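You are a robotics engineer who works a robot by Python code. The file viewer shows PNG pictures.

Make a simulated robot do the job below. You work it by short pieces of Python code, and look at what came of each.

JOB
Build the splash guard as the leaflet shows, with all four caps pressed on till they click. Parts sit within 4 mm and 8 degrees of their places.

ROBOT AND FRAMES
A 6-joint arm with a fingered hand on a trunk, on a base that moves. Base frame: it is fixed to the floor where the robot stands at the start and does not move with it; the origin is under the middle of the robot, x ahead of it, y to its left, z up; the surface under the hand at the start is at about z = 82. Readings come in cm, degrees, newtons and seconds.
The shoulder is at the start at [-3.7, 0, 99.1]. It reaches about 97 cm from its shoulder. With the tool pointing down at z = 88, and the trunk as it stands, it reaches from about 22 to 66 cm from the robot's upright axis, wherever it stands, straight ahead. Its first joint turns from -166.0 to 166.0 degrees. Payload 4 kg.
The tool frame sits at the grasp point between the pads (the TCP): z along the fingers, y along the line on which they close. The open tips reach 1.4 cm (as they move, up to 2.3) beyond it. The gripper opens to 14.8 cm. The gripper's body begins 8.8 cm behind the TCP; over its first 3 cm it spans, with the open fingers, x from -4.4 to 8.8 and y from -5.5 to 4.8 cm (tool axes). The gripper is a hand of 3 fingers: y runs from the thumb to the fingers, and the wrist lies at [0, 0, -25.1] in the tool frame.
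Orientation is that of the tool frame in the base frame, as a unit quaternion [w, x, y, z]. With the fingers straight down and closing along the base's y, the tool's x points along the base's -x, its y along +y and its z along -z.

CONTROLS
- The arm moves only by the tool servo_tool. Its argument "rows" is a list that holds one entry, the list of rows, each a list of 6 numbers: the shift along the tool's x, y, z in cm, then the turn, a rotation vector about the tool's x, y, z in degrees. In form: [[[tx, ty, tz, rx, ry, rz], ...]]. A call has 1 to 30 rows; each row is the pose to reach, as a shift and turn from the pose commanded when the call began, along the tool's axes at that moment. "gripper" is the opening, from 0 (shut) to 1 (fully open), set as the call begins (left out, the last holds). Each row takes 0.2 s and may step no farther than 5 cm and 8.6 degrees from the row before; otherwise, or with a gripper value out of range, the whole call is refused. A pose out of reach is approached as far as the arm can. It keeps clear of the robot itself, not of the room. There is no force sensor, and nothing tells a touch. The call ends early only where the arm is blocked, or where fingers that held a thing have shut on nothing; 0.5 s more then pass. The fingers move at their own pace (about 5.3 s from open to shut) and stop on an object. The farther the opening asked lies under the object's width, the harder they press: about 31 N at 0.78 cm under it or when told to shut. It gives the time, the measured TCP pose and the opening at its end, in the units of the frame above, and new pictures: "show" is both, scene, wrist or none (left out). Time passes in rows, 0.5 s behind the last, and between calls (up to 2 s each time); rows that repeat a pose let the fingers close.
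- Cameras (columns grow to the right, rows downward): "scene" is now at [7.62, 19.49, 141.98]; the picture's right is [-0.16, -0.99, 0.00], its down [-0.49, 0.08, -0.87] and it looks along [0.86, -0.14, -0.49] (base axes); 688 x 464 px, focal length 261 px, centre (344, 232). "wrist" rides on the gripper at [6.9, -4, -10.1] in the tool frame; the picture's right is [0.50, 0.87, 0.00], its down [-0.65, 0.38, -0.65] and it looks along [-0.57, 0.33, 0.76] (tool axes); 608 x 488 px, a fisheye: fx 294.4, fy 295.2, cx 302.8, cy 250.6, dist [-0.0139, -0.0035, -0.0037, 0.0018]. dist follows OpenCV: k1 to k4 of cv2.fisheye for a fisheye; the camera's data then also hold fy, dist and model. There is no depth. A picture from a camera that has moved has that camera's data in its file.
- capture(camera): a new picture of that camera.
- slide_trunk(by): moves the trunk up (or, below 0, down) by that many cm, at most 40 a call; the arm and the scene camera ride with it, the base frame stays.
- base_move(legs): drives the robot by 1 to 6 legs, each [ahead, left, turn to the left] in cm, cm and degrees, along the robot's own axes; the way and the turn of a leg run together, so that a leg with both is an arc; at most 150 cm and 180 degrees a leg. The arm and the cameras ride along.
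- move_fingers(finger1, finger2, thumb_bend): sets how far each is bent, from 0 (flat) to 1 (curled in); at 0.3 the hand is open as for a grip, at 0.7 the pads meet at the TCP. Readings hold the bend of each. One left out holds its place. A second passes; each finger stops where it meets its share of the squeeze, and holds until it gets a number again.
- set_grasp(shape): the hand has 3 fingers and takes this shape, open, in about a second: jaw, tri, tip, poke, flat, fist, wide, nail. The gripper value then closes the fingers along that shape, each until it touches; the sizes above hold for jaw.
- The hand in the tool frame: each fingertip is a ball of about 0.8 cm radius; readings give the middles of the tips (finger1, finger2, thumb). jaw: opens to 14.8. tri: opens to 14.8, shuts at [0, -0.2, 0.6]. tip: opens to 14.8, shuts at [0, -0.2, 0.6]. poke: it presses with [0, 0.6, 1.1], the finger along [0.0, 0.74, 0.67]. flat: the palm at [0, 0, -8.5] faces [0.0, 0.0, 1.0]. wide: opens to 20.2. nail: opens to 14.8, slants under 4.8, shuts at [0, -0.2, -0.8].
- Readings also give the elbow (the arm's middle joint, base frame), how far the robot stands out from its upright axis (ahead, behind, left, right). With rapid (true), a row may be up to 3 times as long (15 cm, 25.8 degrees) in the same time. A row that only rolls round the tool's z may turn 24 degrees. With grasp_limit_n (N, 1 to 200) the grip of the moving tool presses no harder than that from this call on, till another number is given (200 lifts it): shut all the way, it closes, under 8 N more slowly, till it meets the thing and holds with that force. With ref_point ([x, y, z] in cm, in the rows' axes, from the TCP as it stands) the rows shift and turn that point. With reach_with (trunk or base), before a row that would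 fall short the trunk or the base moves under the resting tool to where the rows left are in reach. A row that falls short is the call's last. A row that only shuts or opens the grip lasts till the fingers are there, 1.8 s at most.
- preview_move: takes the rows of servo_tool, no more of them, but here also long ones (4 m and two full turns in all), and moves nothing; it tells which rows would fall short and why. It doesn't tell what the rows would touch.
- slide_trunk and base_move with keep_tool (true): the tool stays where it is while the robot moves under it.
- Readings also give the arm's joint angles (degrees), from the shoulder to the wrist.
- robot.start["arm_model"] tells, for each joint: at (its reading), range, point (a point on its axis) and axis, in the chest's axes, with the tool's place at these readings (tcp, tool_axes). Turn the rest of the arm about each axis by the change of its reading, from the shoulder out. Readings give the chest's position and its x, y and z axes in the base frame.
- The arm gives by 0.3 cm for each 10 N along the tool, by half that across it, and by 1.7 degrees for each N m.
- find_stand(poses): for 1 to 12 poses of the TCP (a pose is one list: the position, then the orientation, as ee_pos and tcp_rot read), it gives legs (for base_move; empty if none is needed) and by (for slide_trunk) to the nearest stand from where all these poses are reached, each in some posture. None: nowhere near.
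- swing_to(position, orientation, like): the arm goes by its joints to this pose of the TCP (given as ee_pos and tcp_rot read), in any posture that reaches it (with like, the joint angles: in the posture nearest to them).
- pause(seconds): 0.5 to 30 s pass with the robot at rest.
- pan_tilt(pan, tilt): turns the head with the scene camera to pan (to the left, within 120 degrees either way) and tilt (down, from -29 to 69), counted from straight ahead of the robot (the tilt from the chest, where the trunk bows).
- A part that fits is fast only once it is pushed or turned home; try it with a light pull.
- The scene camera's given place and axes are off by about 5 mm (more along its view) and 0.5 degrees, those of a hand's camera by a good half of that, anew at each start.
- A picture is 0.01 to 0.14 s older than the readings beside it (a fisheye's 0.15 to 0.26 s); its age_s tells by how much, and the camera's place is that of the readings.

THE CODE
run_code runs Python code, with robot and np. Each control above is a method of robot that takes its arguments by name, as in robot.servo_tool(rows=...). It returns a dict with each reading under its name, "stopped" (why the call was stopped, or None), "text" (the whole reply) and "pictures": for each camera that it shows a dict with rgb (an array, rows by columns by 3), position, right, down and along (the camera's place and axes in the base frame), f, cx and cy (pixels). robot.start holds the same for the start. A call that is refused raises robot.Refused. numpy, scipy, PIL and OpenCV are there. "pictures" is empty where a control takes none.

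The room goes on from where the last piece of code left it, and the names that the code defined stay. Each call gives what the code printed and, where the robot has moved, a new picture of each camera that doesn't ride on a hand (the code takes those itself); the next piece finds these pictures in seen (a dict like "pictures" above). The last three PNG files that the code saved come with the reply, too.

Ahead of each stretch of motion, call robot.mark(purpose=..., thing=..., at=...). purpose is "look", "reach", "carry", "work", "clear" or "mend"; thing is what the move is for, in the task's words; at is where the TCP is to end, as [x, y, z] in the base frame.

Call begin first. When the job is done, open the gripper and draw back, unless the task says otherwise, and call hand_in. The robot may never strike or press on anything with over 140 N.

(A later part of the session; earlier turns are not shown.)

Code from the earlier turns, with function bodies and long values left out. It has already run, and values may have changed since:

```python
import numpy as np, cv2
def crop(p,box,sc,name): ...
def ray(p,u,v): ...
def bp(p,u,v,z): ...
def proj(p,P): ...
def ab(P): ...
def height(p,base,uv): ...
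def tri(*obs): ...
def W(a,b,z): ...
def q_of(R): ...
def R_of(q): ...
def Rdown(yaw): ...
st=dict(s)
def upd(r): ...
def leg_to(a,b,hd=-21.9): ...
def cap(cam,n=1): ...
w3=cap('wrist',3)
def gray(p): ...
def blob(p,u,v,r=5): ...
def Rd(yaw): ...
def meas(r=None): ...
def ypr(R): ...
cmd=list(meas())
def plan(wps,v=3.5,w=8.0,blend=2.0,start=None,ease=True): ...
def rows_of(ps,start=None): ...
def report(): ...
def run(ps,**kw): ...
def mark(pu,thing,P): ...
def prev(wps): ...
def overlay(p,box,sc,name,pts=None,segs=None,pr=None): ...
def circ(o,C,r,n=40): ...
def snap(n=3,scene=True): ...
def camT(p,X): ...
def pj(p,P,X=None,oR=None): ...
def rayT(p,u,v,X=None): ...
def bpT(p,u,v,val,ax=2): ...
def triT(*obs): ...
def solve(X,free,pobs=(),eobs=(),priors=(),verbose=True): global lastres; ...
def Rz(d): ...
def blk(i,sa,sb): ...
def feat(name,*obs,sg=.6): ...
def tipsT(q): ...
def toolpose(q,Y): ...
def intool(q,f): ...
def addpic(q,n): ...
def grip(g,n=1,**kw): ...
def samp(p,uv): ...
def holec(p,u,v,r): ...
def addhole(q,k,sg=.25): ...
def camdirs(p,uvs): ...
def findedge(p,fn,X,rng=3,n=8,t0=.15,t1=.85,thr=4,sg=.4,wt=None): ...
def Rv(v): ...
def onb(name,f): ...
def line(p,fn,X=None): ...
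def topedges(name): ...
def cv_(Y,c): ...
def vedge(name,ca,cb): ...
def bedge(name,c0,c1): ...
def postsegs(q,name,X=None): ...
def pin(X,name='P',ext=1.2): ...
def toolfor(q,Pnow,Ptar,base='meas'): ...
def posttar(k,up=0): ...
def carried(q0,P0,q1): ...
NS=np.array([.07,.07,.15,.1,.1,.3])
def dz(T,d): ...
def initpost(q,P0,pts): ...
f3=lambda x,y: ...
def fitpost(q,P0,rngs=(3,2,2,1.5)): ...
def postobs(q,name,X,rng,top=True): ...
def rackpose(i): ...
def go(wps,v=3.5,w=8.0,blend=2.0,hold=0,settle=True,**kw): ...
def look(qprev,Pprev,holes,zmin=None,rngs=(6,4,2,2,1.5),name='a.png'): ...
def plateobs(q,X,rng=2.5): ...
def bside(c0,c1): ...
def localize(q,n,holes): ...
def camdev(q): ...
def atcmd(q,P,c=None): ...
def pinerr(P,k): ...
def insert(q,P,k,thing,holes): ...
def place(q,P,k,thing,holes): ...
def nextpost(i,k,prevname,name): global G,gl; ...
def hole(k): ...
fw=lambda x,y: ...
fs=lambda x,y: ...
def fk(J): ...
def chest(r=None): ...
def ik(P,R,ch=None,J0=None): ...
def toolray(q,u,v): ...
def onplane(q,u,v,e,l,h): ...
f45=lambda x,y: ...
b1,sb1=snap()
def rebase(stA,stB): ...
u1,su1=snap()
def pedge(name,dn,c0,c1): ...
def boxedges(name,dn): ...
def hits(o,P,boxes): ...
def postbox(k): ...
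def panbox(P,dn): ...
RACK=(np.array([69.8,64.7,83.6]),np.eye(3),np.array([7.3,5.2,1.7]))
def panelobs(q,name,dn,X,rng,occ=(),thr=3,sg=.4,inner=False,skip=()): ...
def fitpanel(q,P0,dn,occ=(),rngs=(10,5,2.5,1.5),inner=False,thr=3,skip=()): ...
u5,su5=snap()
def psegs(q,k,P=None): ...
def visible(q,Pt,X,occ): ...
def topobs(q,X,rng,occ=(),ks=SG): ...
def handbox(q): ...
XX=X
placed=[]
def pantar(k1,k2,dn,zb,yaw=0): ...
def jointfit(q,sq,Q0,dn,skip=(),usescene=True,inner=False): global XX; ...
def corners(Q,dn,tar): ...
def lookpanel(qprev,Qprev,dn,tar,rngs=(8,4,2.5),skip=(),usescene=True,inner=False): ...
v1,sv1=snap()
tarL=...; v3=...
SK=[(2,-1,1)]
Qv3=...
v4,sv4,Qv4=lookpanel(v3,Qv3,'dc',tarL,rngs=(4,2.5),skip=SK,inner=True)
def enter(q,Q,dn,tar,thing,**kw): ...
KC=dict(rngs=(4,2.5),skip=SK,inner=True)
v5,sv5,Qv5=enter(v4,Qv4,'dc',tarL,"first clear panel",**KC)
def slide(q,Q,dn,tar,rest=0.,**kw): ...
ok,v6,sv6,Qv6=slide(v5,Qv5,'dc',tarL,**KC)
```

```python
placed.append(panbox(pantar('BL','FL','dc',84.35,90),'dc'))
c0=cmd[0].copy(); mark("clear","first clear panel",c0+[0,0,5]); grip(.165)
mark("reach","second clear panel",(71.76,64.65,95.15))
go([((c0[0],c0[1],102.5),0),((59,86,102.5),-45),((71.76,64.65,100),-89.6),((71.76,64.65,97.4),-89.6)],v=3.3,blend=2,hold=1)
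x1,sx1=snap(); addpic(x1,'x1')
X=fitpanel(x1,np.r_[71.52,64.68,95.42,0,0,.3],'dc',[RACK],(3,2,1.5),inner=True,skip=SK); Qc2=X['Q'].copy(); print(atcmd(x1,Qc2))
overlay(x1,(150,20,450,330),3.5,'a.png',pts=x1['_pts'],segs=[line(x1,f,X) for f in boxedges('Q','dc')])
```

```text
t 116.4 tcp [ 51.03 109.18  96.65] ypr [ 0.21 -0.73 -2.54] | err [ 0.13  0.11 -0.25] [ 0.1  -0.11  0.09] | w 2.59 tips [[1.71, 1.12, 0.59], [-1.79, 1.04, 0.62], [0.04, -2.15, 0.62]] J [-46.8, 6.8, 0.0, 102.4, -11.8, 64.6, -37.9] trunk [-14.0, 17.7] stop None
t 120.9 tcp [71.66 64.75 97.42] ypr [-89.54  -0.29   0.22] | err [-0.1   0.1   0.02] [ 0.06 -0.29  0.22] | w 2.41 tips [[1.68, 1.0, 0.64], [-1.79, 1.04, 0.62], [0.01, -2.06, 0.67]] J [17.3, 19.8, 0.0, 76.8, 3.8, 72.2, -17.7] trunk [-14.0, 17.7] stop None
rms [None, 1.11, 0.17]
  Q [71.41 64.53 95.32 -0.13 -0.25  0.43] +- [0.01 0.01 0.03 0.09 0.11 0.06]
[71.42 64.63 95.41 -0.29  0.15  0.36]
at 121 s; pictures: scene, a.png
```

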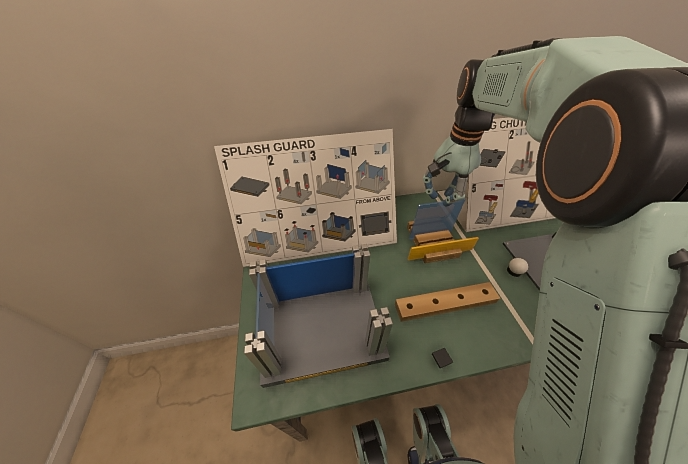

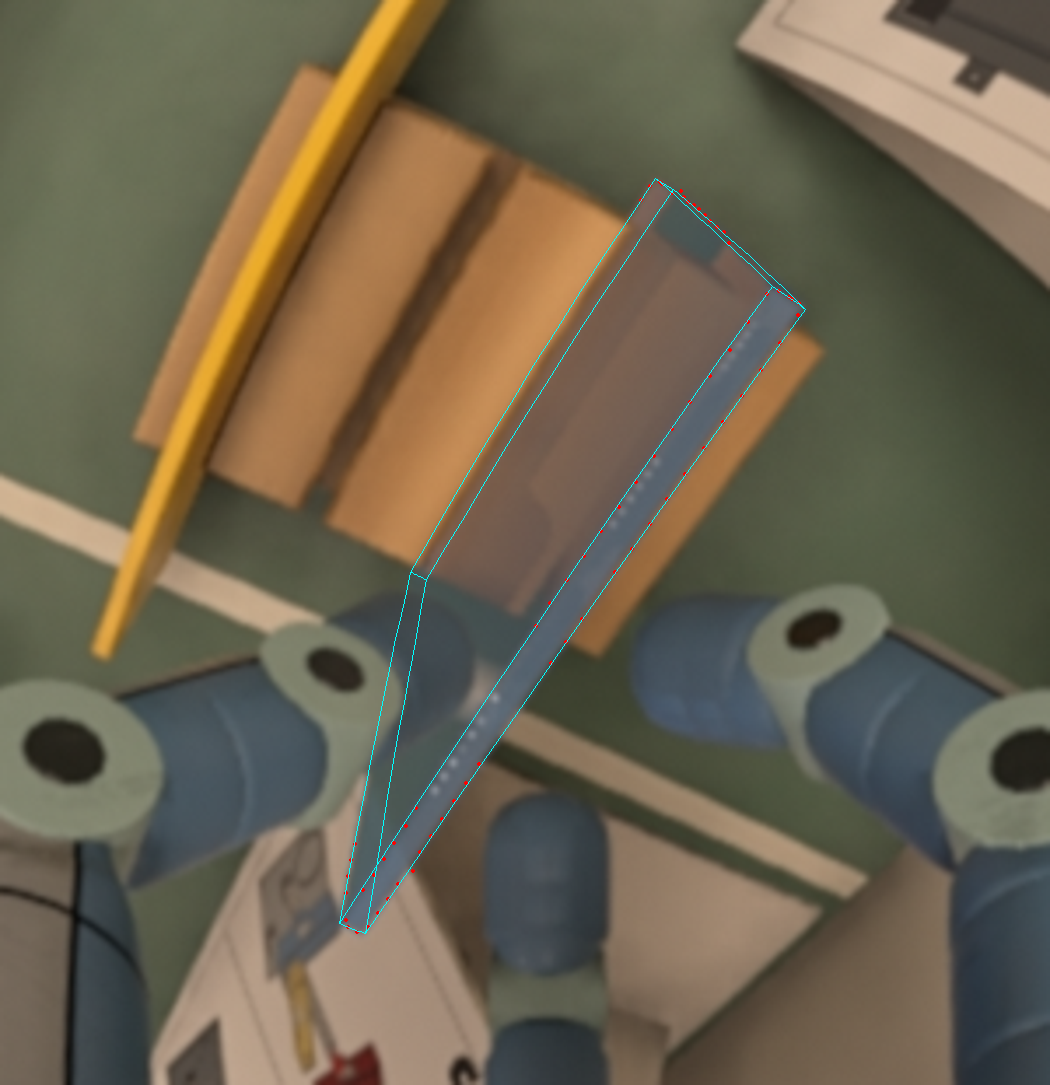

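```python
go([((71.77,64.64,95.1),-89.6)],v=1.2,settle=False)
grip(0,grasp_limit_n=16)
if st['grip_width']>.2:
    tarR=pantar('BR','FR','dc',98.75,90)
    mark("carry","second clear panel",(51.15,89.2,96.8))
    c0=cmd[0].copy(); Rt=Rz(90)@Rv([0,2.2,0])@Rd(-89.9); Pt=np.r_[tarR[:2]+[-.1,.28],112.0]
    go([((c0[0],c0[1],100),None),((c0[0]-3,c0[1]+2,106),-82),((58,79,113.5),-30),((52,87.8,113.5),Rt),(Pt,Rt)],v=2.8,blend=2,hold=1)
    x3,sx3,Qx3=lookpanel(v4,Qv4,'dc',tarR,rngs=(8,4,2.5),skip=SK,inner=True)
```

```text
t 121.9 tcp [71.76 64.65 95.2 ] ypr [-89.54  -0.29   0.22] | err [-0.01  0.01  0.1 ] [ 0.06 -0.29  0.22] | w 2.41 tips [[1.68, 1.0, 0.64], [-1.79, 1.04, 0.62], [0.01, -2.06, 0.67]] J [17.2, 20.6, 0.0, 79.1, 3.9, 69.0, -17.9] trunk [-14.0, 17.7] stop None
t 123.6 tcp [71.76 64.66 95.17] ypr [-89.54  -0.29   0.22] | err [-0.01  0.02  0.07] [ 0.06 -0.29  0.22] | w 0.42 tips [[0.52, 0.53, 0.57], [-0.55, 0.52, 0.55], [0.0, -1.11, 0.53]] J [17.1, 20.7, 0.0, 79.2, 3.9, 69.0, -17.9] trunk [-14.0, 17.7] stop None
t 128.0 tcp [ 51.14  89.07 111.89] ypr [ 0.11 -0.19 -2.18] | err [ 0.07 -0.1  -0.11] [ 0.01 -0.19  0.02] | w 0.39 tips [[0.58, 0.46, 0.69], [-0.62, 0.36, 0.46], [0.0, -1.11, 0.53]] J [-22.3, -15.1, 0.0, 100.2, -6.4, 85.0, -67.0] trunk [-14.0, 17.7] stop None
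[] [1, 25, 25, 40] n [-0.03 -0.05  0.03 -0.06  0.04  0.12]
rms [None, 1.01, 0.17]
  Q [ 51.21  88.8  112.27   0.32   0.51  90.76] +- [0.01 0.01 0.03 0.08 0.08 0.06]
rms [None, 0.81, 0.48]
  Q [ 51.2   88.72 112.33   0.58   0.76  90.61] +- [0.03 0.03 0.03 0.1  0.1  0.08]
if rigid [ 51.25  88.81 112.37   1.    -0.04  90.19] dev [ 0.08 -0.03 -0.05  0.24 -0.2   0.  ]
corners [[-0.23  0.17  1.11]
 [-0.16  0.17  0.92]]
at 128 s; pictures: scene, a.png, b.png
```

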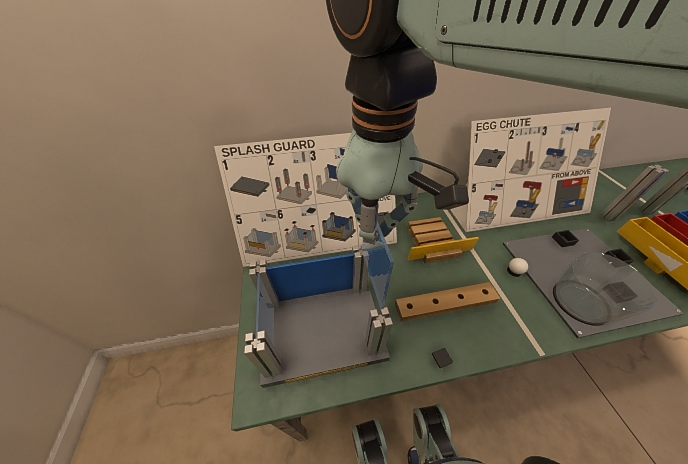

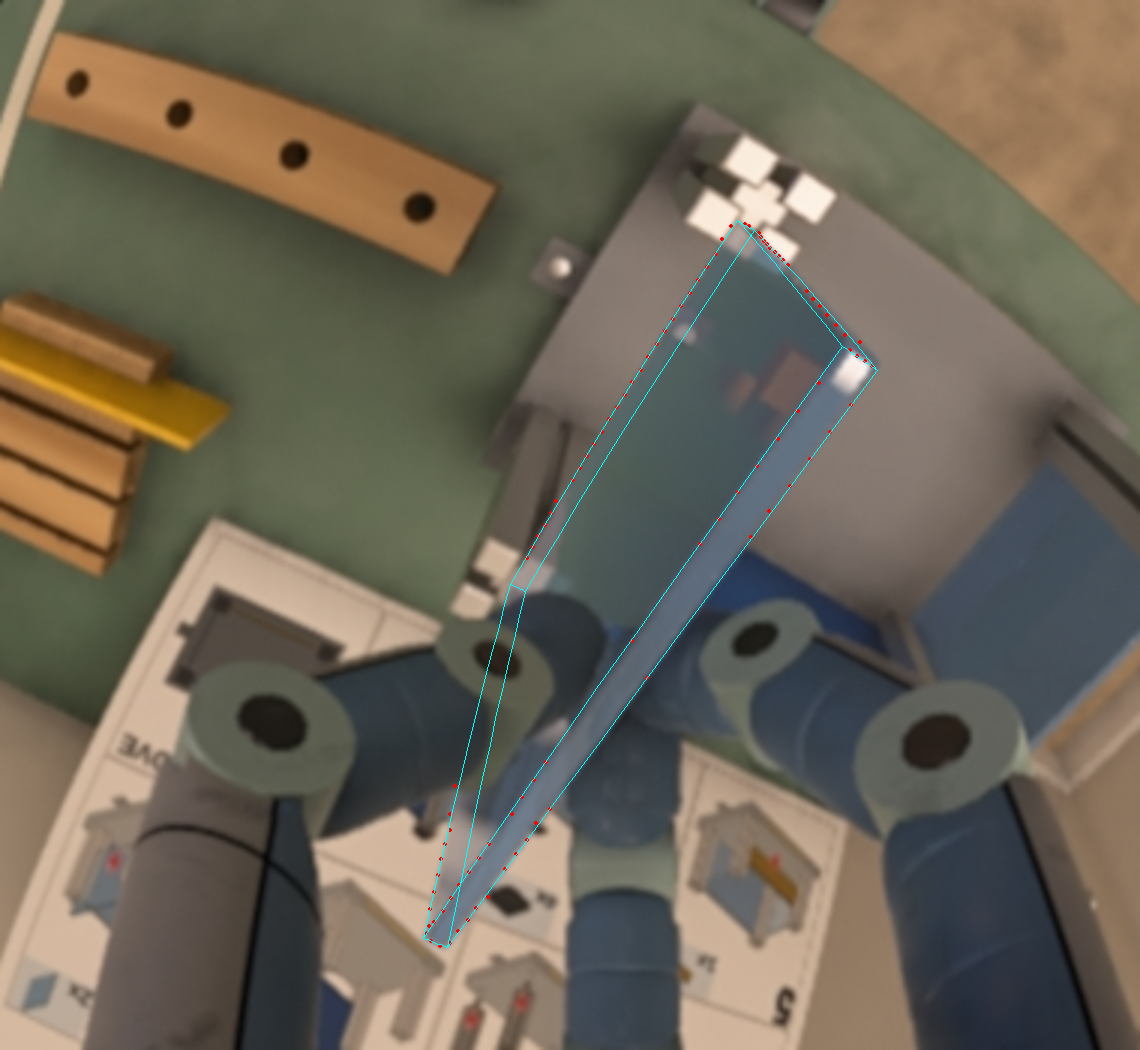

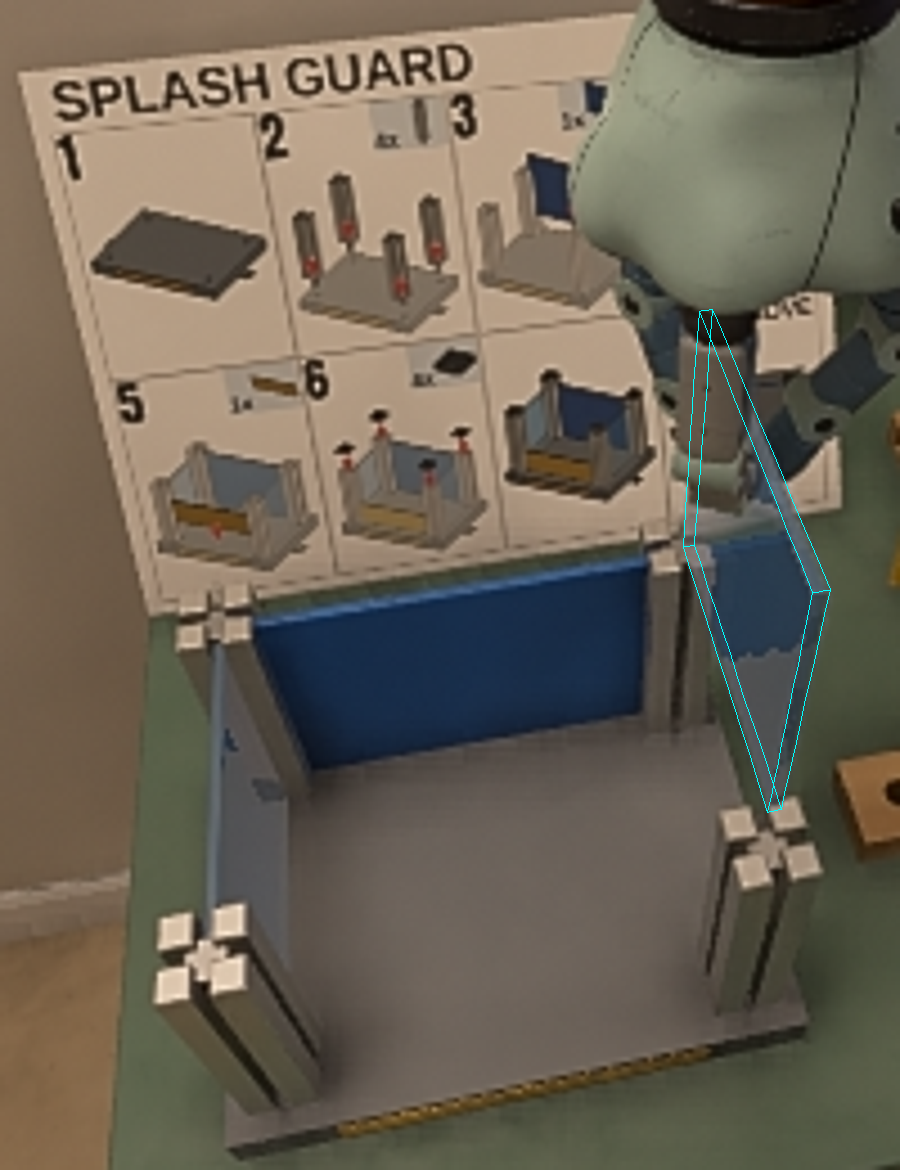

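```python
go([toolfor(x3,Qx3,tarR,'cmd')],hold=1)
x4,sx4,Qx4=lookpanel(x3,Qx3,'dc',tarR,**KC); e=corners(Qx4,'dc',tarR)
if abs(e[0,0]-e[1,0])<.09 and np.abs(e[:,0]).max()<.16:
    x5,sx5,Qx5=enter(x4,Qx4,'dc',tarR,"second clear panel",**KC)
```

```text
t 129.0 tcp [ 51.13  89.28 111.51] ypr [-0.27 -1.04 -2.37] | err [ 0.07 -0.07  0.1 ] [-0.   -0.2  -0.28] | w 0.38 tips [[0.58, 0.46, 0.69], [-0.62, 0.36, 0.46], [0.0, -1.11, 0.53]] J [-23.0, -15.5, 0.0, 101.4, -7.1, 83.5, -65.7] trunk [-14.0, 17.7] stop None
[] [1, 21, 22, 40] n [ 0.    0.    0.02  0.01 -0.   -0.07]
rms [None, 1.57, 0.08]
  Q [ 51.19  89.   111.77  -0.62   0.01  90.31] +- [0.01 0.01 0.03 0.08 0.08 0.06]
rms [None, 0.83, 0.49]
  Q [ 51.18  88.91 111.77  -0.48   0.12  90.04] +- [0.03 0.03 0.03 0.1  0.1  0.08]
if rigid [ 51.18  88.91 111.78  -0.22   0.21  90.16] dev [ 0.09 -0.02 -0.02 -0.04 -0.21 -0.12]
corners [[-0.04 -0.06  0.42]
 [-0.1  -0.06  0.47]]
t 130.7 tcp [ 51.02  89.28 110.53] ypr [-0.27 -1.04 -2.37] | err [ 0.02 -0.14 -0.06] [-0.   -0.2  -0.28] | w 0.39 tips [[0.58, 0.46, 0.69], [-0.62, 0.36, 0.46], [0.0, -1.11, 0.53]] J [-22.9, -15.5, 0.0, 103.0, -7.1, 82.0, -65.6] trunk [-14.0, 17.7] stop None
[] [1, 23, 24, 40] n [ 0.02 -0.03 -0.   -0.05 -0.02  0.04]
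rms [None, 1.08, 0.08]
  Q [ 51.09  89.04 110.9   -0.88   0.02  89.9 ] +- [0.01 0.01 0.03 0.09 0.08 0.07]
rms [None, 0.82, 0.47]
  Q [ 51.09  88.95 110.9   -0.58   0.22  89.73] +- [0.03 0.03 0.04 0.1  0.1  0.08]
if rigid [ 51.08  88.96 110.89  -0.53   0.1   90.11] dev [ 0.05 -0.05 -0.07 -0.06 -0.26 -0.06]
corners [[-0.    0.03 -0.44]
 [-0.12  0.03 -0.39]]
at 131 s; pictures: scene, a.png, b.png
```

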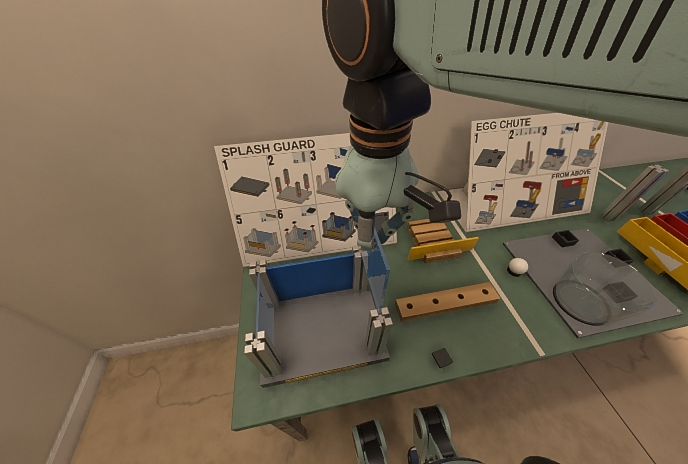

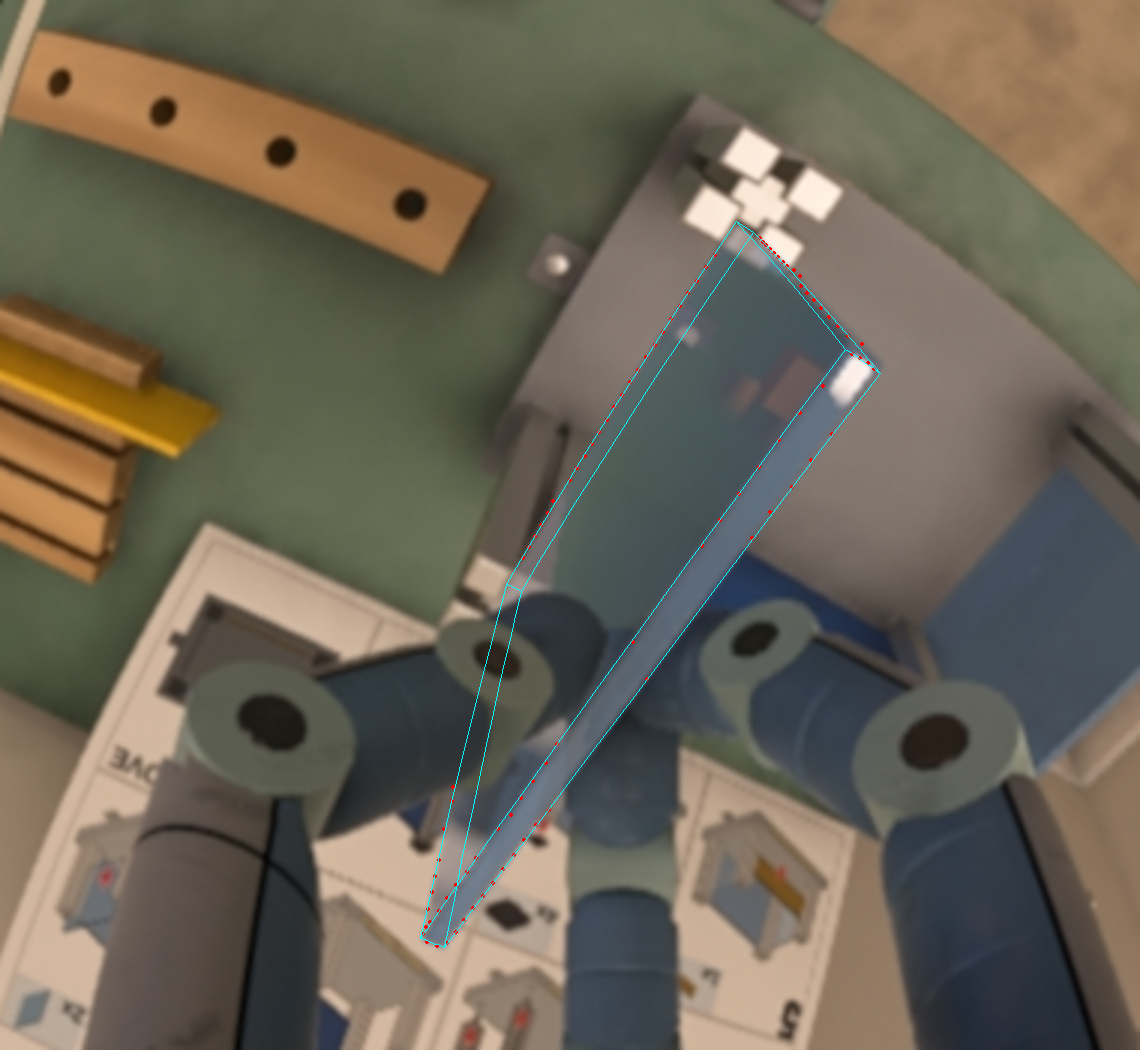

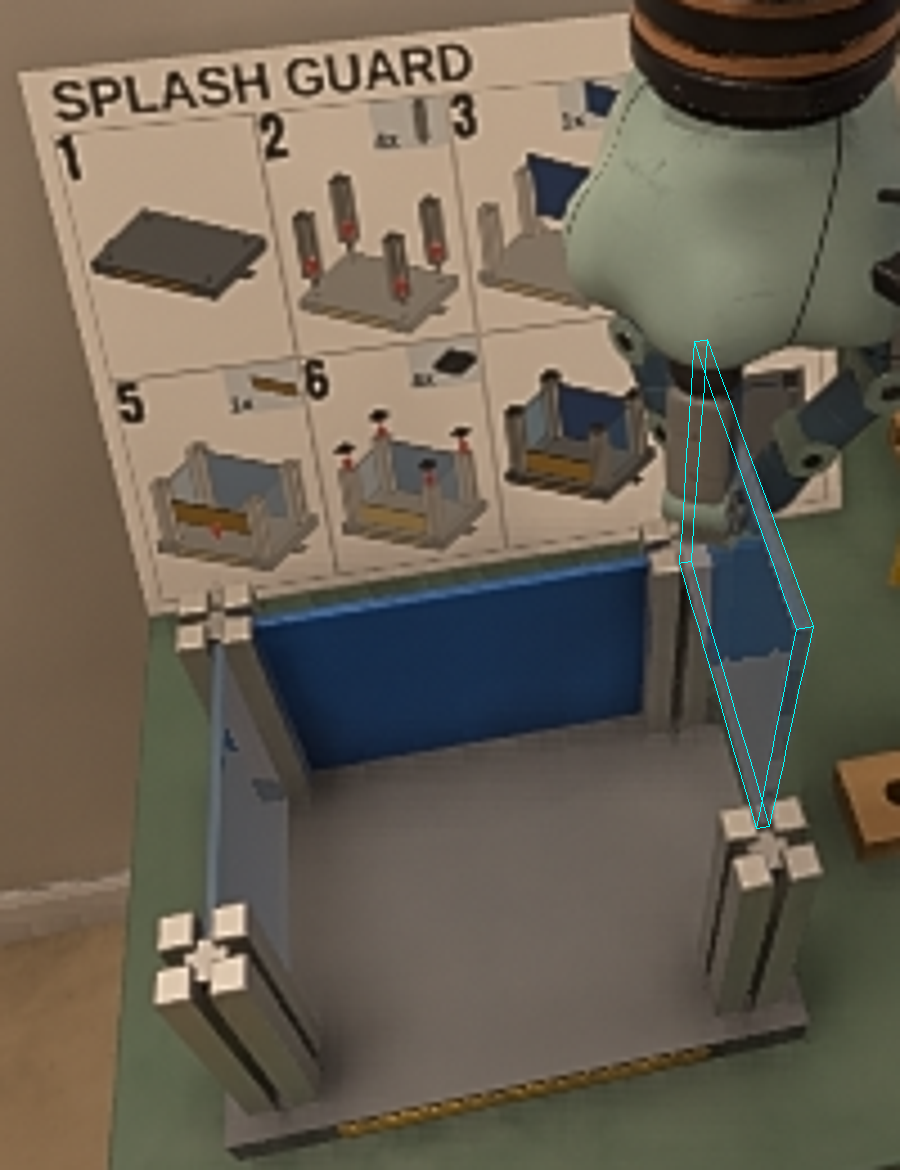

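```python
ok,x6,sx6,Qx6=slide(x5,Qx5,'dc',tarR,**dict(KC,usescene=False)); print(ok)
# yellow panel from earlier views
X=dict(XX); X['Q']=np.r_[64.7,64.7,87.5,0,0,.3]
for rng in(4,2,1.5):
    eo=sum([panelobs(q_,'Q','dy',X,rng,[RACK]) for q_ in(v1,x1,u1,w3,b1,x3)],[])+panelobs(sx3,'Q','dy',X,1.6,[RACK])
    X=solve(X,['Q','dy','n_x1'],[],eo,priors=[lambda Y:Y['n_x1']/NS,lambda Y:(Y['dy']-[.2,9.19,5])/.2],verbose=rng==1.5)
Qy=X['Q'].copy(); XX['dy']=X['dy']
crop(su5,(195,110,275,190),10,'c.png')
```

```text
t 132.0 tcp [ 50.93  89.35 109.4 ] ypr [-0.27 -1.04 -2.37] | err [-0.09 -0.06 -0.04] [-0.   -0.2  -0.28] | w 0.39 tips [[0.51, 0.45, 0.6], [-0.62, 0.36, 0.46], [0.0, -1.11, 0.53]] J [-22.8, -15.5, 0.0, 104.8, -7.1, 80.1, -65.4] trunk [-14.0, 17.7] stop None
[] [19, 24, 40] n [ 0.02 -0.   -0.01 -0.01 -0.03 -0.05]
rms [None, 1.31, 0.08]
  Q [ 51.03  89.1  109.78  -0.81   0.16  90.13] +- [0.01 0.01 0.02 0.1  0.09 0.07]
rms [None, 0.93, 0.48]
  Q [ 51.05  89.01 109.75  -0.51   0.34  89.99] +- [0.02 0.03 0.04 0.11 0.1  0.08]
if rigid [ 51.06  88.96 109.75  -0.54   0.3   89.63] dev [-0.   -0.04 -0.07 -0.09 -0.18 -0.15]
corners [[ 0.02  0.09 -1.58]
 [-0.04  0.09 -1.56]]
t 134.5 tcp [51.02 89.53 97.  ] ypr [-0.27 -1.04 -2.37] | err [0.   0.11 0.01] [-0.   -0.2  -0.28] | w 0.37 tips [[0.54, 0.37, 0.51], [-0.62, 0.36, 0.46], [0.0, -1.11, 0.53]] J [-21.1, -10.6, 0.0, 120.9, -7.8, 59.1, -64.4] trunk [-14.0, 17.7] stop None
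[] [22, 18, 40] n [-0.04  0.04  0.02  0.01  0.02  0.08]
rms [None, 0.48, 0.13]
  Q [51.16 89.19 97.25 -1.3   0.21 89.74] +- [0.5  0.17 0.46 0.72 0.73 0.28]
rms [None, 0.79, 0.57]
  Q [51.17 89.38 96.62 -1.85  0.58 89.67] +- [0.5  0.06 0.18 0.6  0.64 0.26]
if rigid [51.15 89.11 97.34 -0.41  0.24 90.15] dev [ 0.09  0.07 -0.04  0.03 -0.18  0.  ]
corners [[  0.2   -0.18 -14.78]
 [  0.07  -0.18 -14.6 ]]
True
rms [None, 0.99, 0.75]
  Q [64.74 64.65 87.34  0.06  0.16  0.25] +- [0.   0.01 0.02 0.12 0.1  0.03]
  dy [0.25 9.2  4.84] +- [0.   0.01 0.04]
at 135 s; pictures: scene, a.png, b.png, c.png
```

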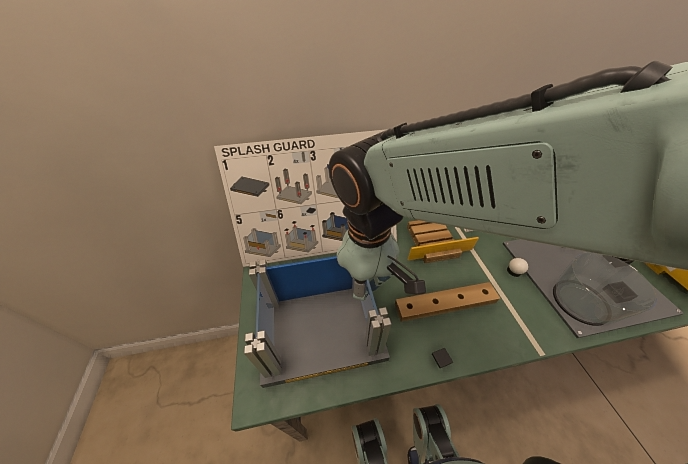

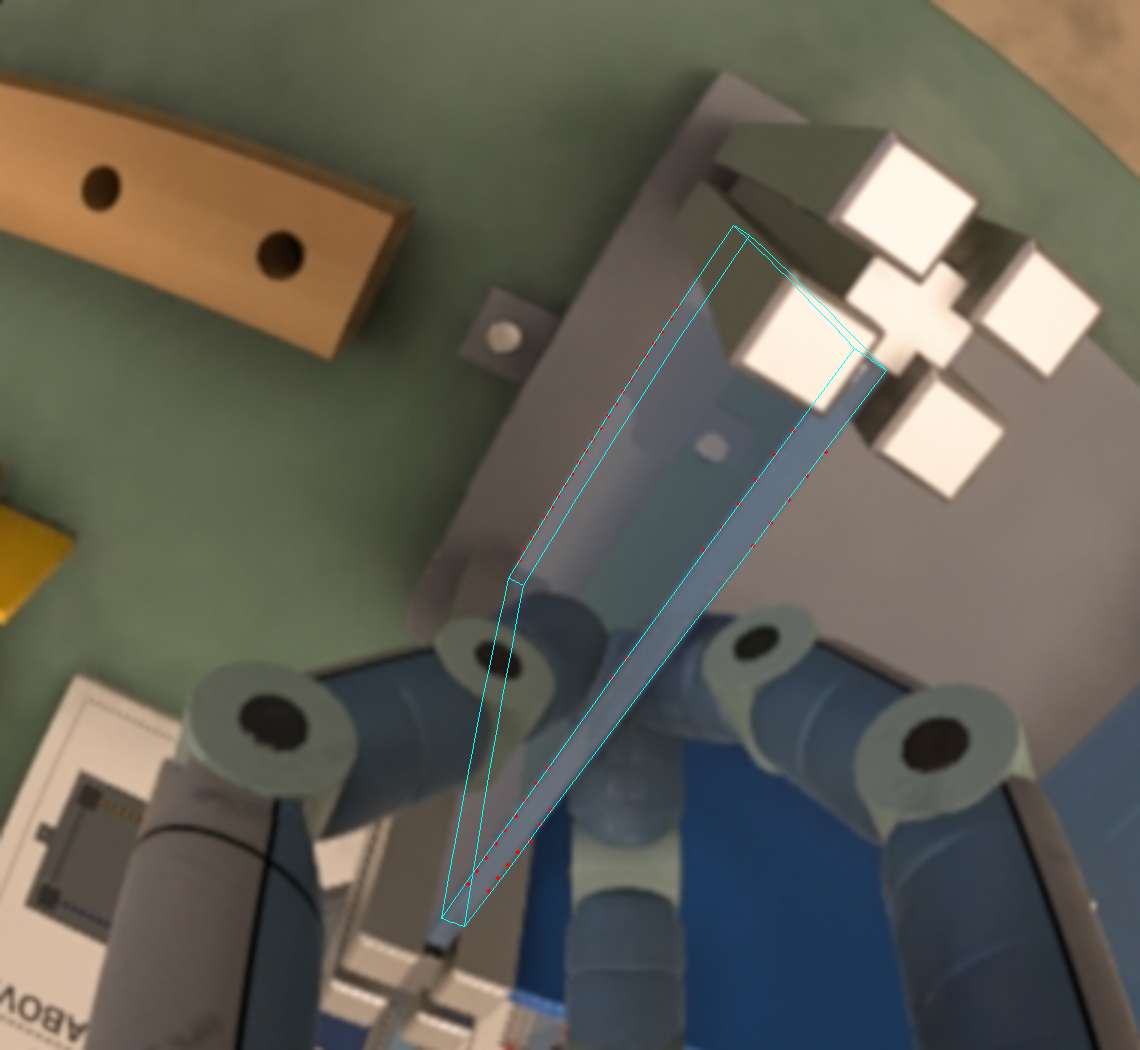

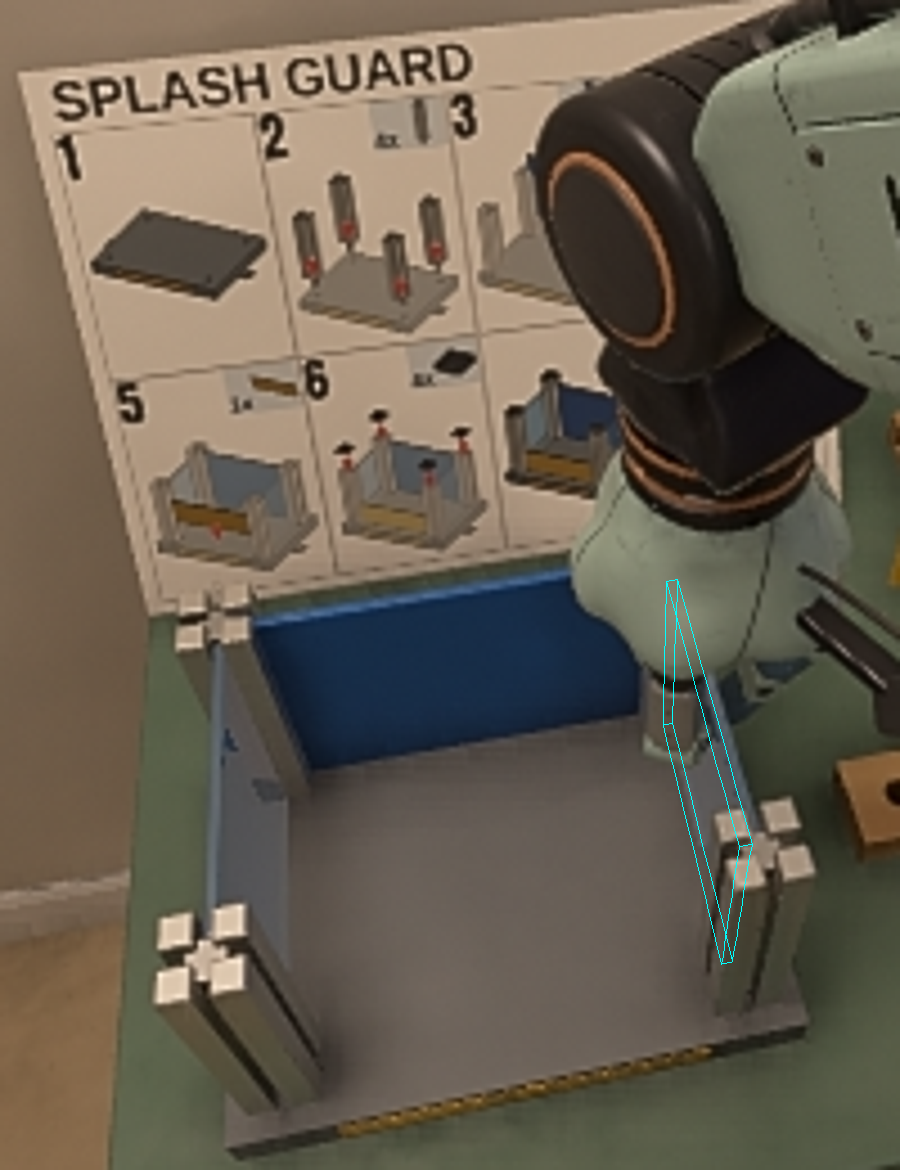

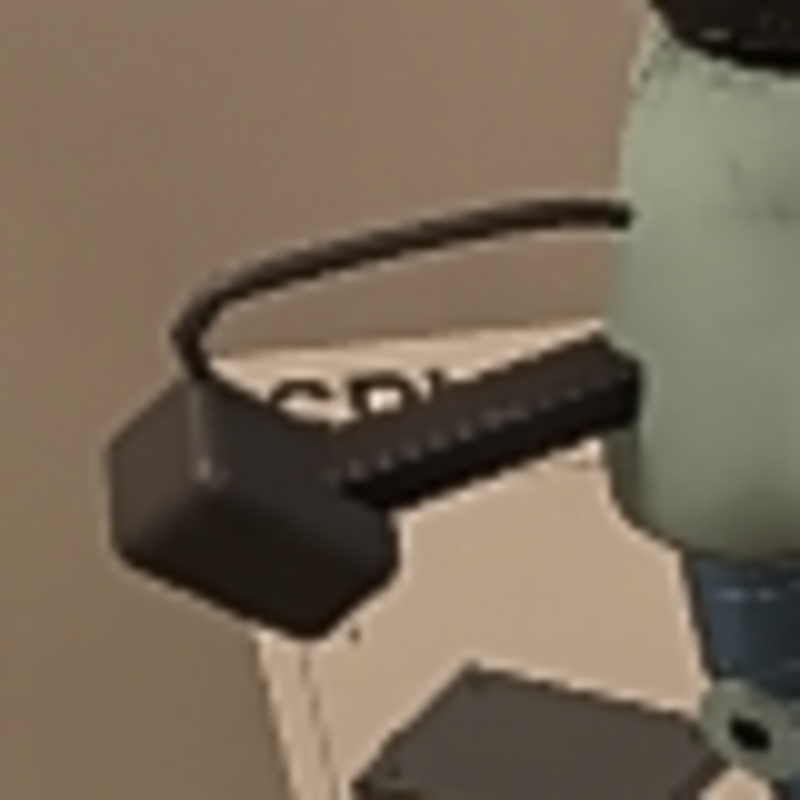

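```python
placed.append(panbox(pantar('BR','FR','dc',84.35,90),'dc'))
prev([((44.4,98.9,103),-90),((44.4,98.9,88.8),-90)])
c0=cmd[0].copy(); mark("clear","second clear panel",c0+[0,0,5]); grip(.165)
mark("reach","yellow front panel",(65.0,64.62,87.05))
go([((c0[0],c0[1],102),0),((58,76,101),-50),((65.0,64.62,92.5),-89.6),((65.0,64.62,89.4),-89.6)],v=3.3,blend=2,hold=1)
y1,sy1=snap(); addpic(y1,'y1')
X=dict(XX); X['Q']=Qy.copy()
for rng in(4,2,1.5):
    eo=sum([panelobs(q_,'Q','dy',X,rng,[RACK],inner=(q_ is y1 and rng<2)) for q_ in(y1,v1,x1,u1,w3,b1,x3)],[])
    X=solve(X,['Q','dy','n_y1'],[],eo,priors=[lambda Y:Y['n_y1']/NS,lambda Y:(Y['dy']-[.25,9.19,5])/.2],verbose=rng==1.5)
Qy=X['Q'].copy(); XX['dy']=X['dy']; XX['n_y1']=X['n_y1']; print(atcmd(y1,Qy))
overlay(y1,(150,20,480,350),3.3,'a.png',pts=y1['_pts'],segs=[line(y1,f,X) for f in boxedges('Q','dy')])
```

```text
every row is in reach
fingertips at the last pose, as now bent (base frame): [[78.6, 75.5, 88.2], [78.2, 74.5, 88.2], [77.0, 75.6, 88.1]]
t 135.8 tcp [51.01 89.53 97.  ] ypr [-0.27 -1.04 -2.37] | err [-0.01  0.11  0.01] [-0.   -0.2  -0.28] | w 2.36 tips [[1.76, 1.12, 0.65], [-1.59, 1.02, 0.66], [-0.07, -2.01, 0.58]] J [-21.1, -10.6, 0.0, 120.9, -7.7, 59.1, -64.4] trunk [-14.0, 17.7] stop None
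t 139.5 tcp [64.95 64.68 89.38] ypr [-89.45  -0.16   0.03] | err [-0.05  0.06 -0.02] [ 0.15 -0.16  0.03] | w 2.37 tips [[1.8, 1.02, 0.61], [-1.59, 1.02, 0.66], [-0.07, -2.01, 0.58]] J [19.1, 14.8, 0.0, 99.4, 4.8, 54.9, -21.2] trunk [-14.0, 17.7] stop None
rms [None, 1.05, 0.56]
  Q [64.72 64.66 87.36 -0.19  0.22  0.2 ] +- [0.   0.01 0.01 0.12 0.09 0.03]
  dy [0.24 9.21 4.8 ] +- [0.   0.01 0.03]
[64.62 64.75 87.51 -0.37  0.39  0.18]
at 140 s; pictures: scene, a.png
```

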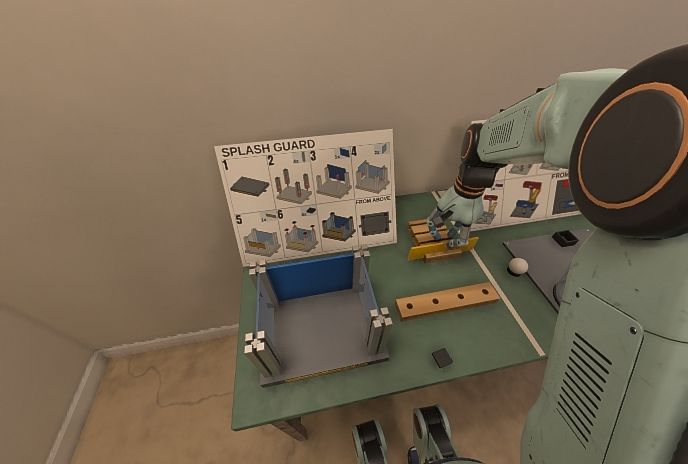

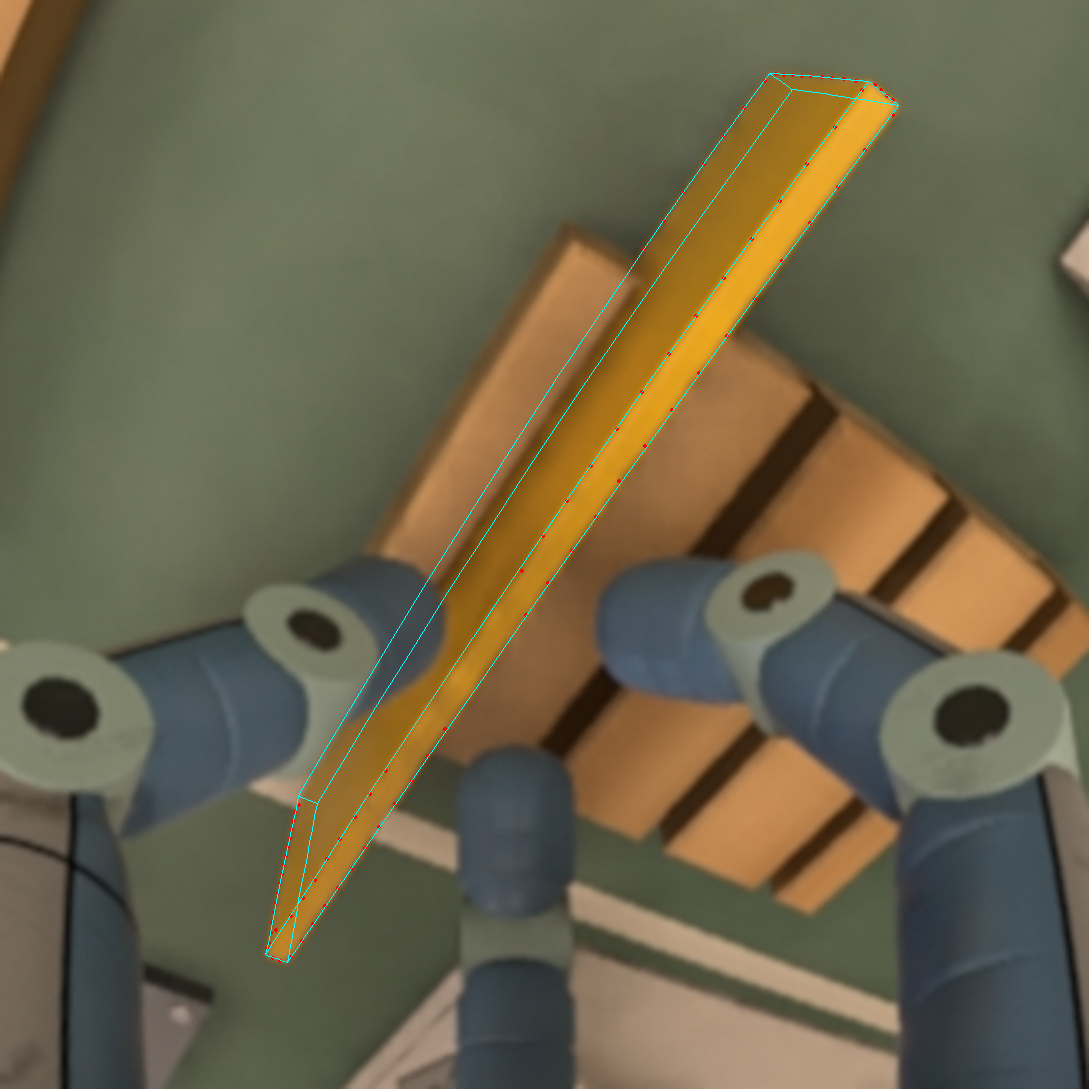

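```python
XX['dy']=np.array([.245,9.2,4.8])
go([((64.98,64.72,87.15),-89.7)],v=1.2,settle=False)
grip(0,grasp_limit_n=16)
y2=snap(scene=False); Qy2=fitpanel(y2,Qy,'dy',[RACK],(6,3,2,1.5),inner=True)['Q']
KY=dict(rngs=(8,4,2.5),inner=True)
if st['grip_width']>.2:
    tarF=pantar('FL','FR','dy',98.75)
    mark("carry","yellow front panel",(44.4,98.86,88.8))
    c0=cmd[0].copy(); Rt=Rv([0,1.5,0])@Rd(-90); Pt=np.r_[tarF[:2]+[.28,0],103.9]
    go([((c0[0],c0[1],92.5),None),((57,73,105.7),Rt),((45,97.5,105.5),Rt),(Pt,Rt)],v=2.8,blend=2,hold=1)
    y3,sy3,Qy3=lookpanel(y2,Qy2,'dy',tarF,**KY)
```

```text
t 140.4 tcp [65.02 64.72 87.2 ] ypr [-89.45  -0.16   0.03] | err [0.04 0.   0.05] [ 0.25 -0.16  0.03] | w 2.37 tips [[1.8, 1.02, 0.61], [-1.59, 1.02, 0.66], [-0.07, -2.01, 0.58]] J [18.7, 16.4, 0.0, 100.8, 4.9, 51.8, -21.2] trunk [-14.0, 17.7] stop None
t 142.1 tcp [64.96 64.73 87.15] ypr [-89.45  -0.06   0.1 ] | err [-0.02  0.01  0.  ] [ 0.25 -0.06  0.1 ] | w 0.43 tips [[0.58, 0.49, 0.53], [-0.55, 0.5, 0.37], [0.03, -0.93, 0.63]] J [18.7, 16.4, 0.0, 100.9, 4.8, 51.7, -21.2] trunk [-14.0, 17.7] stop None
rms [None, 0.66, 0.27]
  Q [64.72 64.64 87.65  0.21 -0.59  0.25] +- [0.01 0.02 0.03 0.18 0.12 0.07]
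t 146.9 tcp [ 44.34  98.75 103.67] ypr [-89.86   1.24   0.01] | err [-0.06 -0.11 -0.23] [ 0.14 -0.26  0.01] | w 0.43 tips [[0.47, 0.56, 0.54], [-0.55, 0.5, 0.37], [0.03, -0.93, 0.63]] J [-41.7, -14.2, 0.0, 114.6, -7.1, 72.0, 44.1] trunk [-14.0, 17.7] stop None
[] [24] n [ 0.05  0.    0.01 -0.   -0.05  0.11]
rms [None, 1.46, 0.32]
  Q [ 44.15  98.7  104.18   0.6   -1.46   0.04] +- [0.02 0.02 0.03 0.24 0.14 0.07]
rms [None, 0.98, 0.29]
  Q [ 44.2   98.73 104.15   0.47  -1.17   0.02] +- [0.02 0.02 0.03 0.22 0.11 0.08]
if rigid [ 44.21  98.73 104.17   0.13   0.92  -0.12] dev [ 0.13 -0.08 -0.18  0.02 -0.2   0.16]
corners [[ 0.23 -0.09  1.11]
 [ 0.14 -0.09  0.96]]
at 147 s; pictures: scene, a.png, b.png
```

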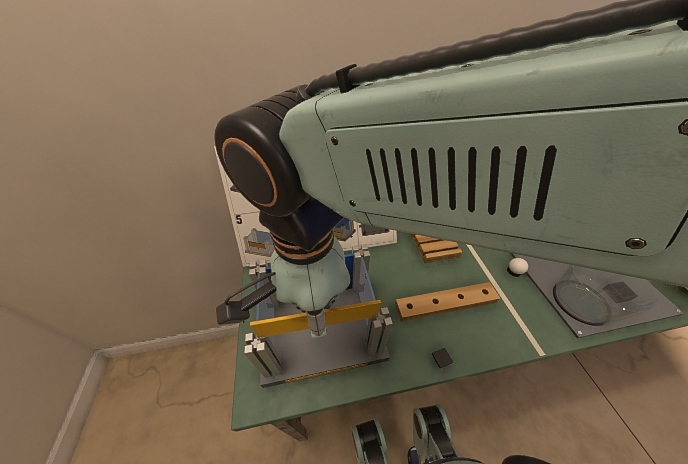

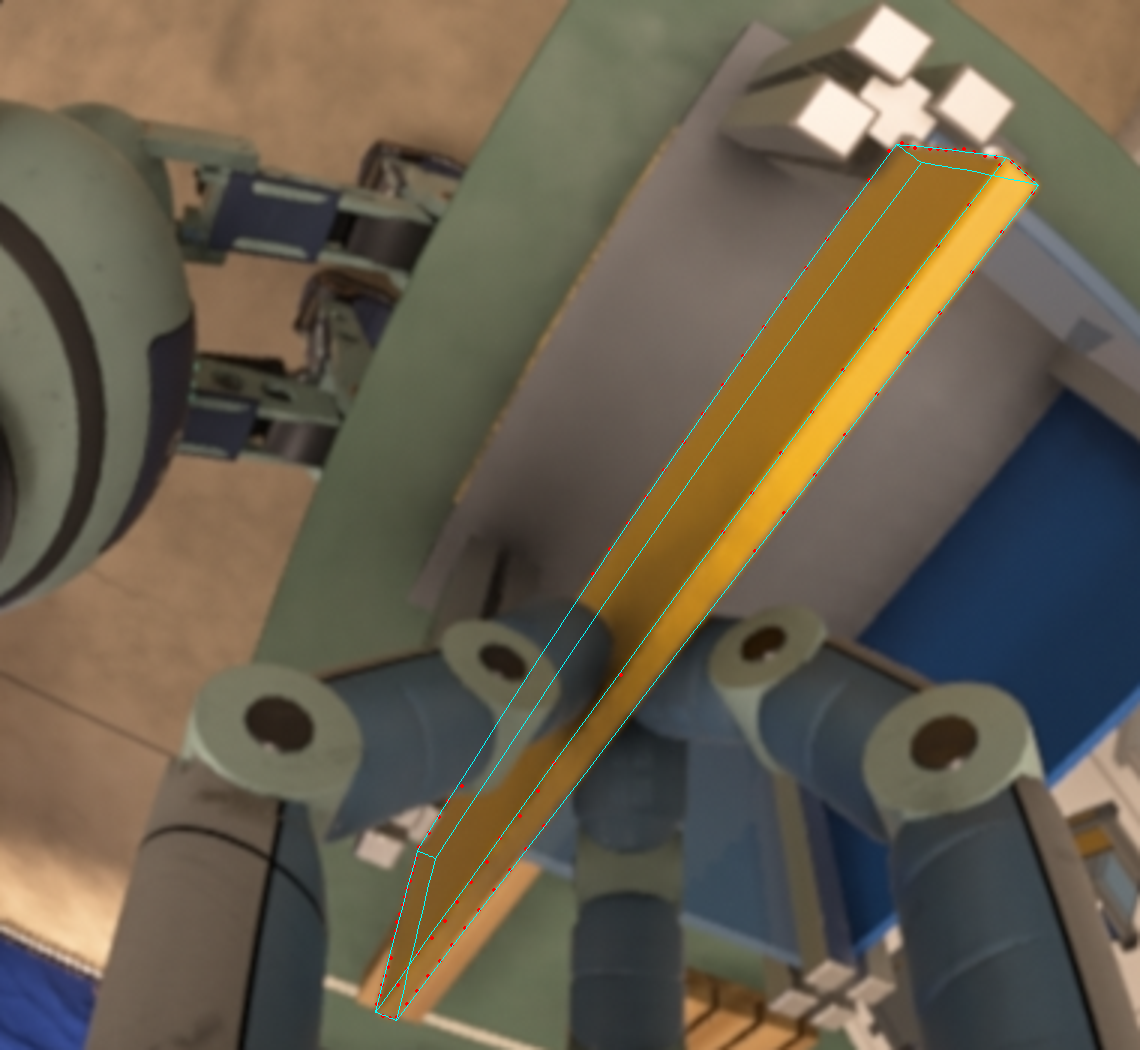

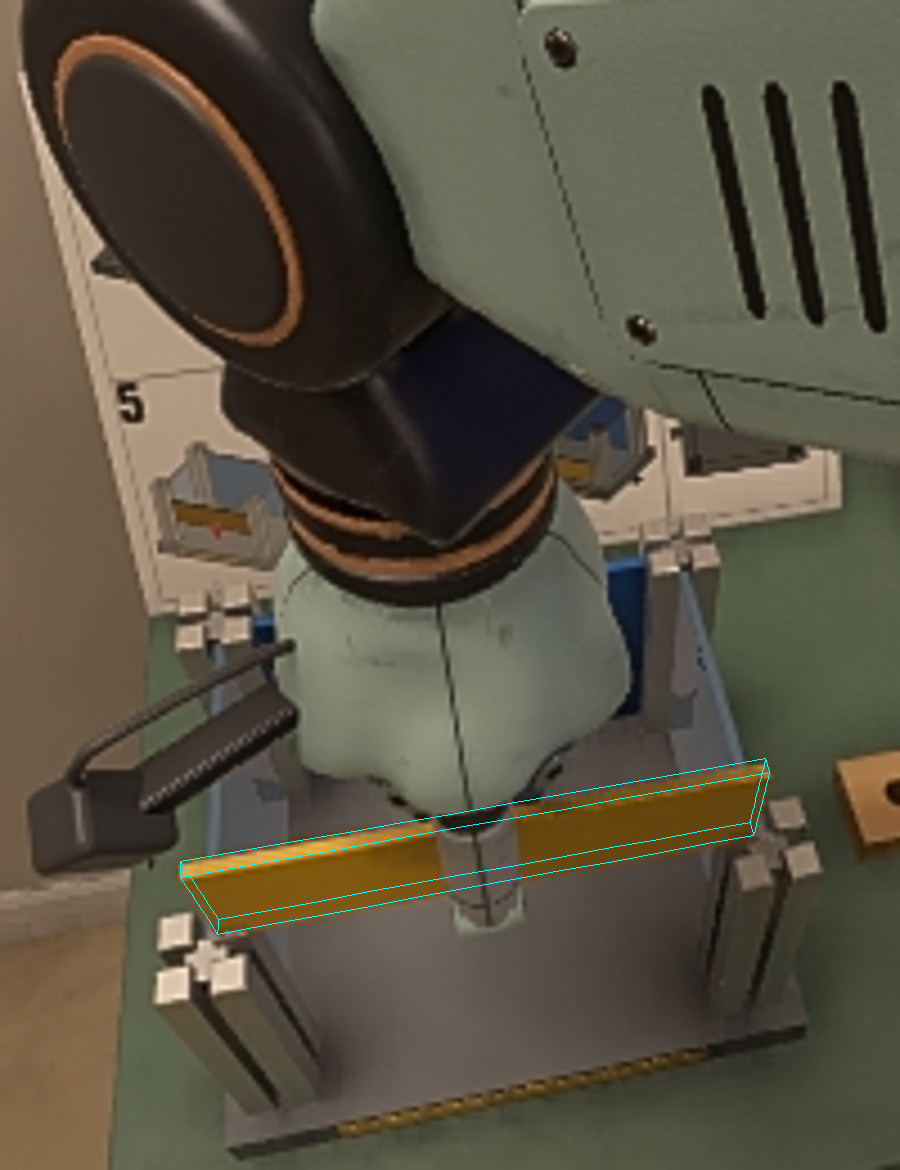

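```python
KY=dict(rngs=(4,2.5),inner=True)
go([toolfor(y3,Qy3,tarF+[0,0,0,0,-.4,0],'cmd')],hold=1)
y4,sy4,Qy4=lookpanel(y3,Qy3,'dy',tarF,**KY); e=corners(Qy4,'dy',tarF)
if abs(e[0,0]-e[1,0])<.08 and np.abs(e[:,0]).max()<.16:
    y5,sy5,Qy5=enter(y4,Qy4,'dy',tarF,"yellow front panel",**KY)
```

```text
t 147.8 tcp [ 44.18  98.98 103.17] ypr [-89.95   1.91  -0.37] | err [-0.12 -0.01 -0.13] [-0.21 -0.36  0.11] | w 0.43 tips [[0.47, 0.56, 0.54], [-0.55, 0.5, 0.37], [0.03, -0.93, 0.63]] J [-41.8, -13.6, 0.0, 115.0, -7.0, 71.8, 44.2] trunk [-14.0, 17.7] stop None
[] [24] n [ 0.15  0.    0.01  0.   -0.11 -0.33]
rms [None, 1.49, 0.07]
  Q [ 44.04  98.79 103.67   0.21  -0.96  -0.42] +- [0.02 0.02 0.03 0.24 0.14 0.07]
rms [None, 0.94, 0.46]
  Q [ 44.1   98.83 103.66   0.29  -0.67   0.02] +- [0.02 0.02 0.03 0.22 0.12 0.08]
if rigid [ 44.12  98.85 103.58   0.1   -0.5   -0.08] dev [ 0.14 -0.09 -0.14  0.12 -0.3  -0.2 ]
corners [[ 0.08 -0.01  0.59]
 [ 0.   -0.01  0.5 ]]
at 148 s; pictures: scene, a.png, b.png
```

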